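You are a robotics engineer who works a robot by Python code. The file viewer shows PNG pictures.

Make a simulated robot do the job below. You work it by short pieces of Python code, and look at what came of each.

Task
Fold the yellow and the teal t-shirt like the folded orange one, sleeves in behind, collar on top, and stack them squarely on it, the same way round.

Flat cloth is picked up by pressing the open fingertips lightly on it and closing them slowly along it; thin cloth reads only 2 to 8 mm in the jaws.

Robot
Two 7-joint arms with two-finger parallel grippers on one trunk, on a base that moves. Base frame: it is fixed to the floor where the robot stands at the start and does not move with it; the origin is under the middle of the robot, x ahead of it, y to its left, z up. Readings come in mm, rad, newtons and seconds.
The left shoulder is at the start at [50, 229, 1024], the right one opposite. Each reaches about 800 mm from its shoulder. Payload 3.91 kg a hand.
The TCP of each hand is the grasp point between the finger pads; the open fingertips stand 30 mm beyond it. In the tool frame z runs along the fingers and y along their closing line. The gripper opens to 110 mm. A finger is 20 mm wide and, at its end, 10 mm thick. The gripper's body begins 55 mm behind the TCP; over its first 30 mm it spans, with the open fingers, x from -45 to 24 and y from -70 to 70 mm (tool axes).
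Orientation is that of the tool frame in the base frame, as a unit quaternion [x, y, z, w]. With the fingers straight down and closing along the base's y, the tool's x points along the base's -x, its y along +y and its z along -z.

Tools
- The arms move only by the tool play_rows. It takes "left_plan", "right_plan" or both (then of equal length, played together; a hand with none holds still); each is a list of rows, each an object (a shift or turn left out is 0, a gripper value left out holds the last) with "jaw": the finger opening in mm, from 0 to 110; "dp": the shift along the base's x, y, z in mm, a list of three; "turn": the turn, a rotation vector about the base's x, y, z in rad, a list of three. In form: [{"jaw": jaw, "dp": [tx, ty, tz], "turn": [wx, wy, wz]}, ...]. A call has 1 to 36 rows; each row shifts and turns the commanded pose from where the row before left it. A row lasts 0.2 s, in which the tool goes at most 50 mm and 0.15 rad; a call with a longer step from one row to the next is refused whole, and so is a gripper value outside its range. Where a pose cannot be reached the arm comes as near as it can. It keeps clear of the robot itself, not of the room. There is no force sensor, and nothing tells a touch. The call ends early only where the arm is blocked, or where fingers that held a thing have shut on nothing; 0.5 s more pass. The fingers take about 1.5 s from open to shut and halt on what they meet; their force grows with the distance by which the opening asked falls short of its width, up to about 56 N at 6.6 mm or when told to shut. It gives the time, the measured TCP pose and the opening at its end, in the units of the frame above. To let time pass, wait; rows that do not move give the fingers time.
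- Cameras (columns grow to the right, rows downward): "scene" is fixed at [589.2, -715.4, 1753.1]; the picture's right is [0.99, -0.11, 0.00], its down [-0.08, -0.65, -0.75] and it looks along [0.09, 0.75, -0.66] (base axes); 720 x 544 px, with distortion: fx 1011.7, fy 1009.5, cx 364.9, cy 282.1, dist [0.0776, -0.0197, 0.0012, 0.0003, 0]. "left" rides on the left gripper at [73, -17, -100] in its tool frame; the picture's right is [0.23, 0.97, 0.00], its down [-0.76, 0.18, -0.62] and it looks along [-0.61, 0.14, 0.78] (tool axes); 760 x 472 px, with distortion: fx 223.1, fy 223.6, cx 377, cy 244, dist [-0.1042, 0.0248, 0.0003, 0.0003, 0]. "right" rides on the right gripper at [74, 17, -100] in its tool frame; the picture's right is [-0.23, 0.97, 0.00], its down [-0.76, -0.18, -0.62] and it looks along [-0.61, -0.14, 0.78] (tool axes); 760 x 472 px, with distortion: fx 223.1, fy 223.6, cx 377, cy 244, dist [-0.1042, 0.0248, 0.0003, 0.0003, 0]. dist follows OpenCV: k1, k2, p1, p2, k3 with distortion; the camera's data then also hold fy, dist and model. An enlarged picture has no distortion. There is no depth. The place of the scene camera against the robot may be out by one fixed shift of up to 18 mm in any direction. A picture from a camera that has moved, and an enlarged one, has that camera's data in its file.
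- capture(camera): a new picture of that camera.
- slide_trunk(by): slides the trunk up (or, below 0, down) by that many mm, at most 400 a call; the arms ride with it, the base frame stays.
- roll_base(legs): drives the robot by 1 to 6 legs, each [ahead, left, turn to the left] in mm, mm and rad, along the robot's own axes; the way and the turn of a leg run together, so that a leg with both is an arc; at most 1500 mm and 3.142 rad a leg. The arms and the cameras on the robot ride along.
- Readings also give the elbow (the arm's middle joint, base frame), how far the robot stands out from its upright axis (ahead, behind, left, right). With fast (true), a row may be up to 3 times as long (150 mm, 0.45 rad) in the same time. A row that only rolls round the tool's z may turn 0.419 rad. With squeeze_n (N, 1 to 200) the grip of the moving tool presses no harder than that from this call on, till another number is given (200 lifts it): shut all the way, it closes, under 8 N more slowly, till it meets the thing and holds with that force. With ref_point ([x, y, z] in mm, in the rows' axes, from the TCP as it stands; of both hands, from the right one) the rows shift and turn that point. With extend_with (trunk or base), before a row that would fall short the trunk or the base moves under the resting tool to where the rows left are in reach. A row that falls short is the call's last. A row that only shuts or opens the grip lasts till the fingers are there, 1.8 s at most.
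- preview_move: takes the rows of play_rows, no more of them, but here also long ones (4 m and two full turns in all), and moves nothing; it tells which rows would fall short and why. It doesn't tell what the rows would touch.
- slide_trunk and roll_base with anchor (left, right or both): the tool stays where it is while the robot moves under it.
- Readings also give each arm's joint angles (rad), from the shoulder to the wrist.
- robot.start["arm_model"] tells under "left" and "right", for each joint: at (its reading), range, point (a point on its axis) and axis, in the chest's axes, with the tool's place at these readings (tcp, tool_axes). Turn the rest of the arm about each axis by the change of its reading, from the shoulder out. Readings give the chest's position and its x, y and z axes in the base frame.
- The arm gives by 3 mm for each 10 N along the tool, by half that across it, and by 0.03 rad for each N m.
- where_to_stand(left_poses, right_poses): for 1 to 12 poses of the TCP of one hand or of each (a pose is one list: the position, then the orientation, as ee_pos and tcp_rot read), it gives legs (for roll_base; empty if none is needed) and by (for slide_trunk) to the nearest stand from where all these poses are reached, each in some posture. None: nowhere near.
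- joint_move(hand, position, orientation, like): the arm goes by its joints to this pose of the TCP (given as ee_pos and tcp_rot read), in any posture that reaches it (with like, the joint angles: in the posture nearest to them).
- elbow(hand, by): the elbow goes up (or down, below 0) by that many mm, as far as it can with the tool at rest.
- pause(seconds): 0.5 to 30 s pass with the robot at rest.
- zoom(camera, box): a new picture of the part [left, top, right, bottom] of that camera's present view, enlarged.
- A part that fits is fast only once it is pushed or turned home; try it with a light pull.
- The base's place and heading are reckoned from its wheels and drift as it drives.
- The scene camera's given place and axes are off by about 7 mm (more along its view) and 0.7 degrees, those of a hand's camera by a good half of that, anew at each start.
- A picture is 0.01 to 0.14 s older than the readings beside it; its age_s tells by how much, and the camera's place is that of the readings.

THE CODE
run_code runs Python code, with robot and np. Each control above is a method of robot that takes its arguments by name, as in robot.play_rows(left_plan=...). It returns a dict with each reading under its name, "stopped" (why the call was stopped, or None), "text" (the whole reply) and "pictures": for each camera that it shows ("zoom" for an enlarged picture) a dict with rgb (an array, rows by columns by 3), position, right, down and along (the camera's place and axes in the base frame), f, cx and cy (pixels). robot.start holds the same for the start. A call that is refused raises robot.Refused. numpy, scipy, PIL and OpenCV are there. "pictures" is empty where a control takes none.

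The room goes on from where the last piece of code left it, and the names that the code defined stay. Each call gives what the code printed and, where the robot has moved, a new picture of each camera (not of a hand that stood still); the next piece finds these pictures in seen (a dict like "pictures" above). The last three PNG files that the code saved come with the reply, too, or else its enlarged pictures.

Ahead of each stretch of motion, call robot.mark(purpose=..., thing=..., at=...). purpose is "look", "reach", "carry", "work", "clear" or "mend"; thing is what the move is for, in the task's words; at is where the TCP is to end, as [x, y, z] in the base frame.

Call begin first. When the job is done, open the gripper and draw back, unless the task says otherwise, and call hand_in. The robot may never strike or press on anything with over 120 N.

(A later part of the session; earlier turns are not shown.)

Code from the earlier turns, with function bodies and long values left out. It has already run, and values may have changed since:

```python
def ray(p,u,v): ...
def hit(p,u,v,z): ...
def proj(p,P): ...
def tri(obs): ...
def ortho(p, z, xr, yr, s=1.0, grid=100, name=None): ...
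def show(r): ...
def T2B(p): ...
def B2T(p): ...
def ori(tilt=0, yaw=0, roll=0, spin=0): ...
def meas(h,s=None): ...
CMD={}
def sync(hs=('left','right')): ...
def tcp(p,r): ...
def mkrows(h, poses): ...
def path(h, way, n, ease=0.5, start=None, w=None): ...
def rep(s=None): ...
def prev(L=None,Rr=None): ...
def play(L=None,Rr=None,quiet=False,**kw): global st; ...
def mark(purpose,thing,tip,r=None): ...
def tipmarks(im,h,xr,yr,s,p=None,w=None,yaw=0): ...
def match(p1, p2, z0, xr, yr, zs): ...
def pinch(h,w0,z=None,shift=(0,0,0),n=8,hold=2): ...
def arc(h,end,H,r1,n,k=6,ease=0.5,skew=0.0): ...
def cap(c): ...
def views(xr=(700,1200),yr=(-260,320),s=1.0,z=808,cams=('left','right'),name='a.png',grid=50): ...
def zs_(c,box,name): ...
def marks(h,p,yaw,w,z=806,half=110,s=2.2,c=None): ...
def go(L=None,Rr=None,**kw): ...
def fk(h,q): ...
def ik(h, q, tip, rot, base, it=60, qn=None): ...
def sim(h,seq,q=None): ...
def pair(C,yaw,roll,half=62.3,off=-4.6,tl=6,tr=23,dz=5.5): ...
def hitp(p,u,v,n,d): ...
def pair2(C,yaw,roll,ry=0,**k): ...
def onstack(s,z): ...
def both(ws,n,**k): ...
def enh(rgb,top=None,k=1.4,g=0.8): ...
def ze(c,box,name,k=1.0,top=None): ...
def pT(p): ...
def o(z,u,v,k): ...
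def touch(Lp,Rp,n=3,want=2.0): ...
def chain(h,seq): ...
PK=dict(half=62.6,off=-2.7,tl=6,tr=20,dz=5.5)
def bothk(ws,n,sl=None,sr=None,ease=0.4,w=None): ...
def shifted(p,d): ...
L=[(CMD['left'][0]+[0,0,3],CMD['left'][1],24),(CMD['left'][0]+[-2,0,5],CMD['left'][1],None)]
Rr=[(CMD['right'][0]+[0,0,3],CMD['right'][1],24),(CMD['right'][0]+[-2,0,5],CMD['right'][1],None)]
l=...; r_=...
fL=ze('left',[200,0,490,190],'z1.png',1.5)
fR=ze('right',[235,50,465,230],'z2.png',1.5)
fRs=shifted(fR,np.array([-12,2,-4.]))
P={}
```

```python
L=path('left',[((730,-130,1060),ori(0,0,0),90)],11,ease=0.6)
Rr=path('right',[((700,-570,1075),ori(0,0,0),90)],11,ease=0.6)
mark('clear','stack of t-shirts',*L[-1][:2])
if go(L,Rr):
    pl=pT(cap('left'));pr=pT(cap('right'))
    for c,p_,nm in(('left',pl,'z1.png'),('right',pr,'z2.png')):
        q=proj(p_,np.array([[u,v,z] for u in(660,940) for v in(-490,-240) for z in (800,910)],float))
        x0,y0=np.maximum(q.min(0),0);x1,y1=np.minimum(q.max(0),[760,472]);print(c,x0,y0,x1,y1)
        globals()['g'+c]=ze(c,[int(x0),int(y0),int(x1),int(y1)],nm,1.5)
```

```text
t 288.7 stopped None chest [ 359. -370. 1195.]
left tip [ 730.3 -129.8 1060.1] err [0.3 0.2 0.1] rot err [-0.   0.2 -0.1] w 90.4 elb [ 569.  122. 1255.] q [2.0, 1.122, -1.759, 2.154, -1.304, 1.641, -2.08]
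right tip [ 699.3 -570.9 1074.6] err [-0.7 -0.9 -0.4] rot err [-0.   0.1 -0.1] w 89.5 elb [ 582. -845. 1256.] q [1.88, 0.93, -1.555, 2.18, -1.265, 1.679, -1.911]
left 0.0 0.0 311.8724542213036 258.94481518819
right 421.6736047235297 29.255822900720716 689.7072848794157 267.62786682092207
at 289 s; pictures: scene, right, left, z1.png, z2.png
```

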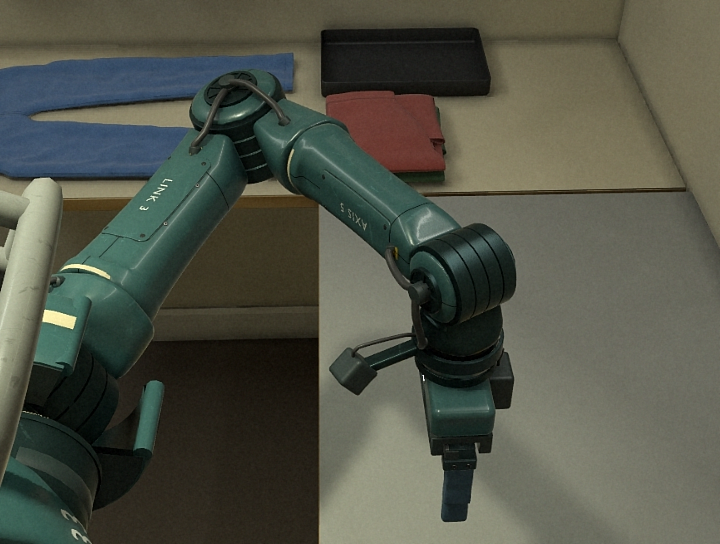

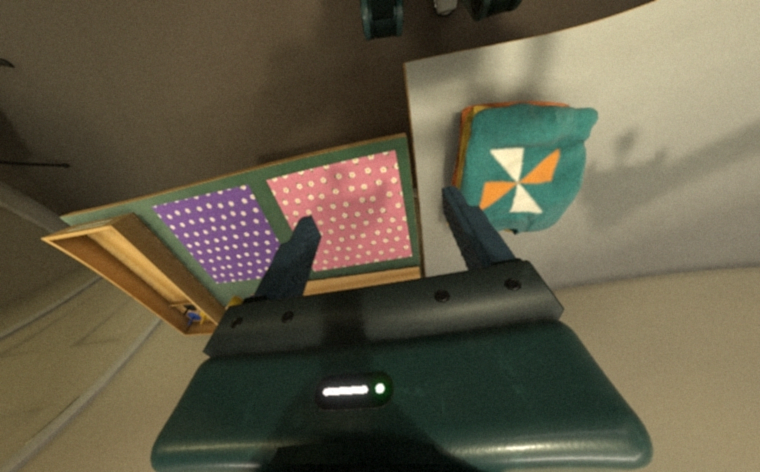

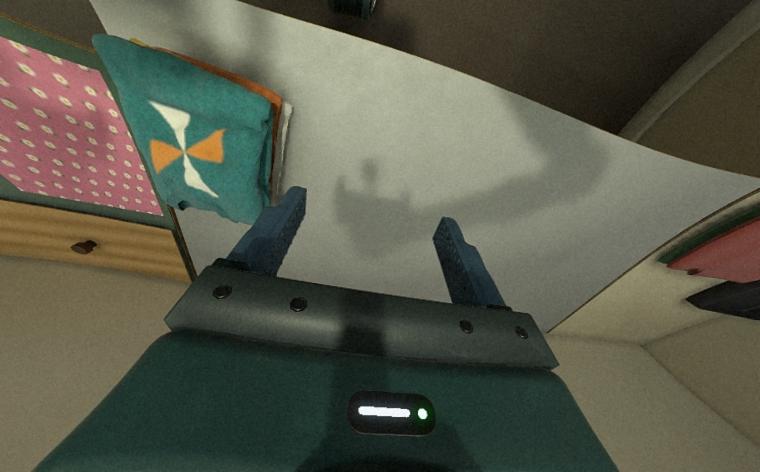

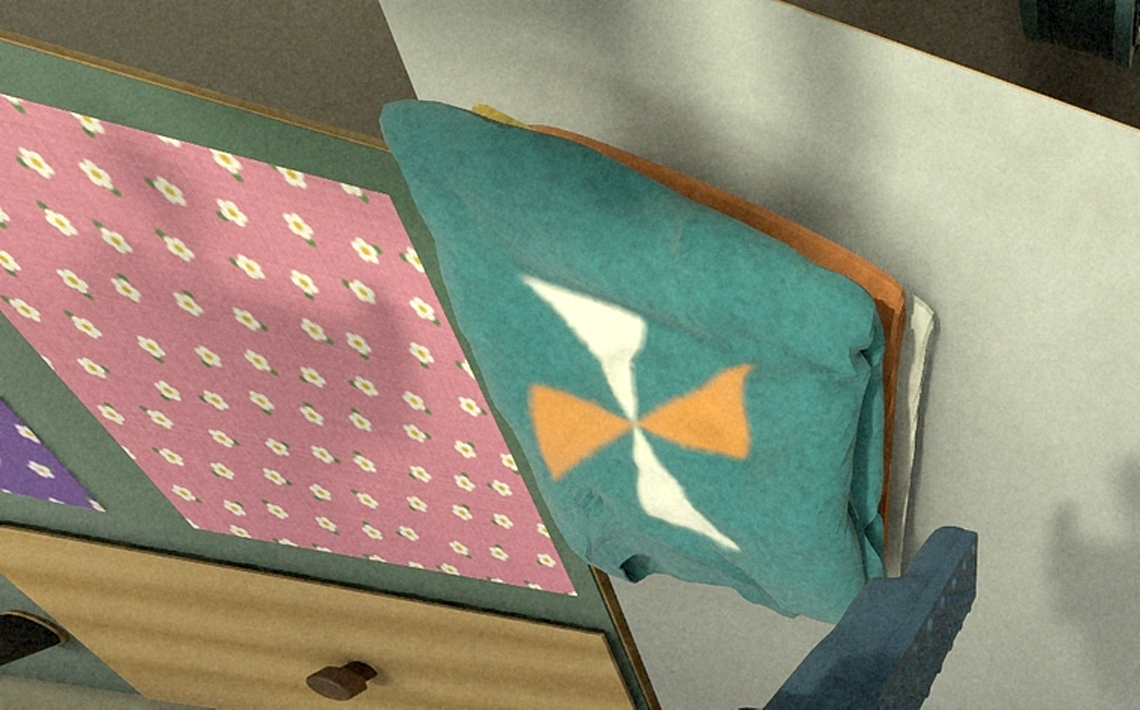

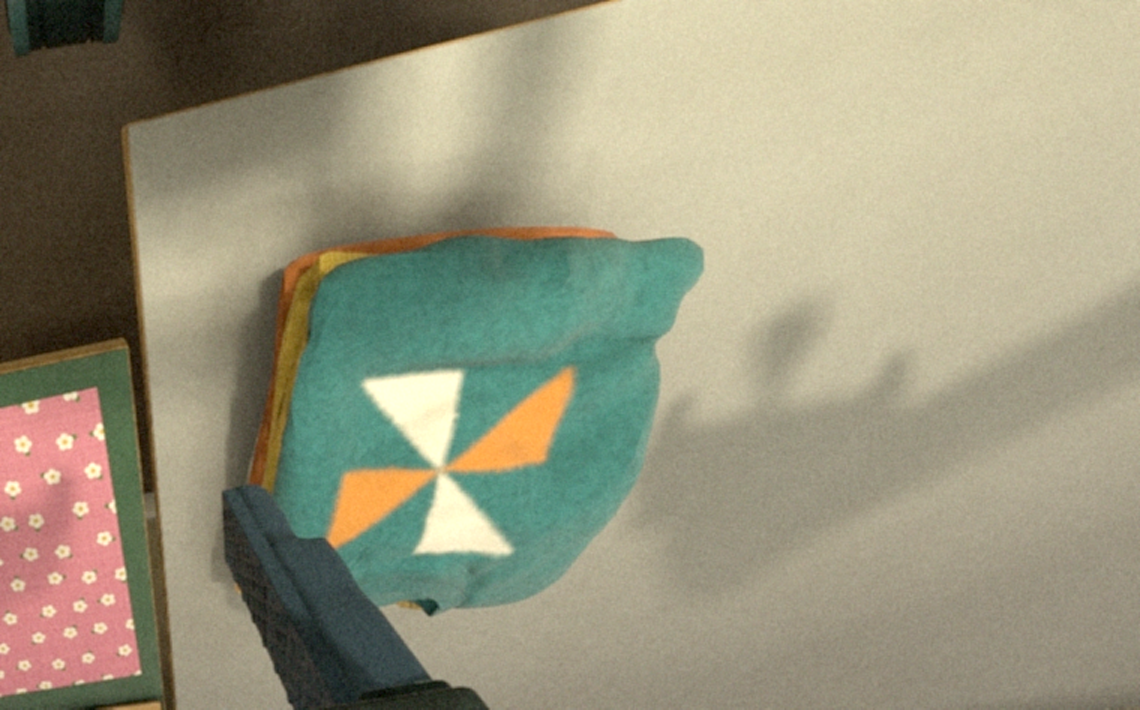

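```python
def sl_(X):
    d=X-np.array([694,-347.5,0]);a=np.radians(-10);return (round(d[0]*np.cos(a)+d[1]*np.sin(a)),round(-d[0]*np.sin(a)+d[1]*np.cos(a)),round(X[2]))
gR=shifted(gright,np.array([-12,2,-4.]))
for n,a,b in(('pinwheel',(634,424),(442,470)),('white far tip',(740,550),(514,551)),('white near tip',(522,276),(362,382)),('orange L tip',(752,364),(575,366))):
    X,e=tri([o(gleft,*a,1.5),o(gR,*b,1.5)]);print(n,sl_(X),round(e[0],1))
print('orange left',[sl_(hit(gleft,u/1.5,v/1.5,832)) for u,v in((903,290),(890,450),(887,560))])
print('grey left',[sl_(hit(gleft,u/1.5,v/1.5,808)) for u,v in((934,315),(915,450),(903,560))])
for z in (858,870):
    print('teal hem-half left',[sl_(hit(gleft,u/1.5,v/1.5,z)) for u,v in((883,350),(882,450),(881,520),(885,572))])
for z in (875,890):
    print('teal top left (above view)',[sl_(hit(fL,u/1.5,v/1.5,z)) for u,v in((845,606),(700,615),(550,640),(430,633))])
    print('teal right',[sl_(hit(gR,u/1.5,v/1.5,z)) for u,v in((325,275),(305,365),(278,480))])
print('orange right',[sl_(hit(gR,u/1.5,v/1.5,830)) for u,v in((285,270),(272,380),(252,475))])
print('yellow right',[sl_(hit(gR,u/1.5,v/1.5,848)) for u,v in((297,280),(282,380),(263,480))])
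```

```text
pinwheel (94, -15, 902) 1.6
white far tip (140, 36, 912) 1.8
white near tip (50, -62, 888) 1.3
orange L tip (46, 35, 895) 0.8
orange left [(2, 77, 832), (91, 81, 832), (171, 88, 832)]
grey left [(12, 88, 808), (95, 89, 808), (182, 92, 808)]
teal hem-half left [(28, 79, 858), (81, 84, 858), (126, 88, 858), (163, 95, 858)]
teal hem-half left [(24, 83, 870), (76, 88, 870), (119, 92, 870), (155, 98, 870)]
teal top left (above view) [(5, 90, 875), (63, 93, 875), (130, 104, 875), (185, 101, 875)]
teal right [(3, -86, 875), (43, -87, 875), (105, -90, 875)]
teal top left (above view) [(6, 84, 890), (61, 87, 890), (124, 97, 890), (176, 94, 890)]
teal right [(1, -92, 890), (39, -93, 890), (98, -95, 890)]
orange right [(6, -90, 830), (62, -87, 830), (121, -90, 830)]
yellow right [(8, -89, 848), (57, -88, 848), (116, -89, 848)]
at 289 s; pictures: none, as the robot has not moved
```

Request:
hand_in()

```text
Handed in.
```

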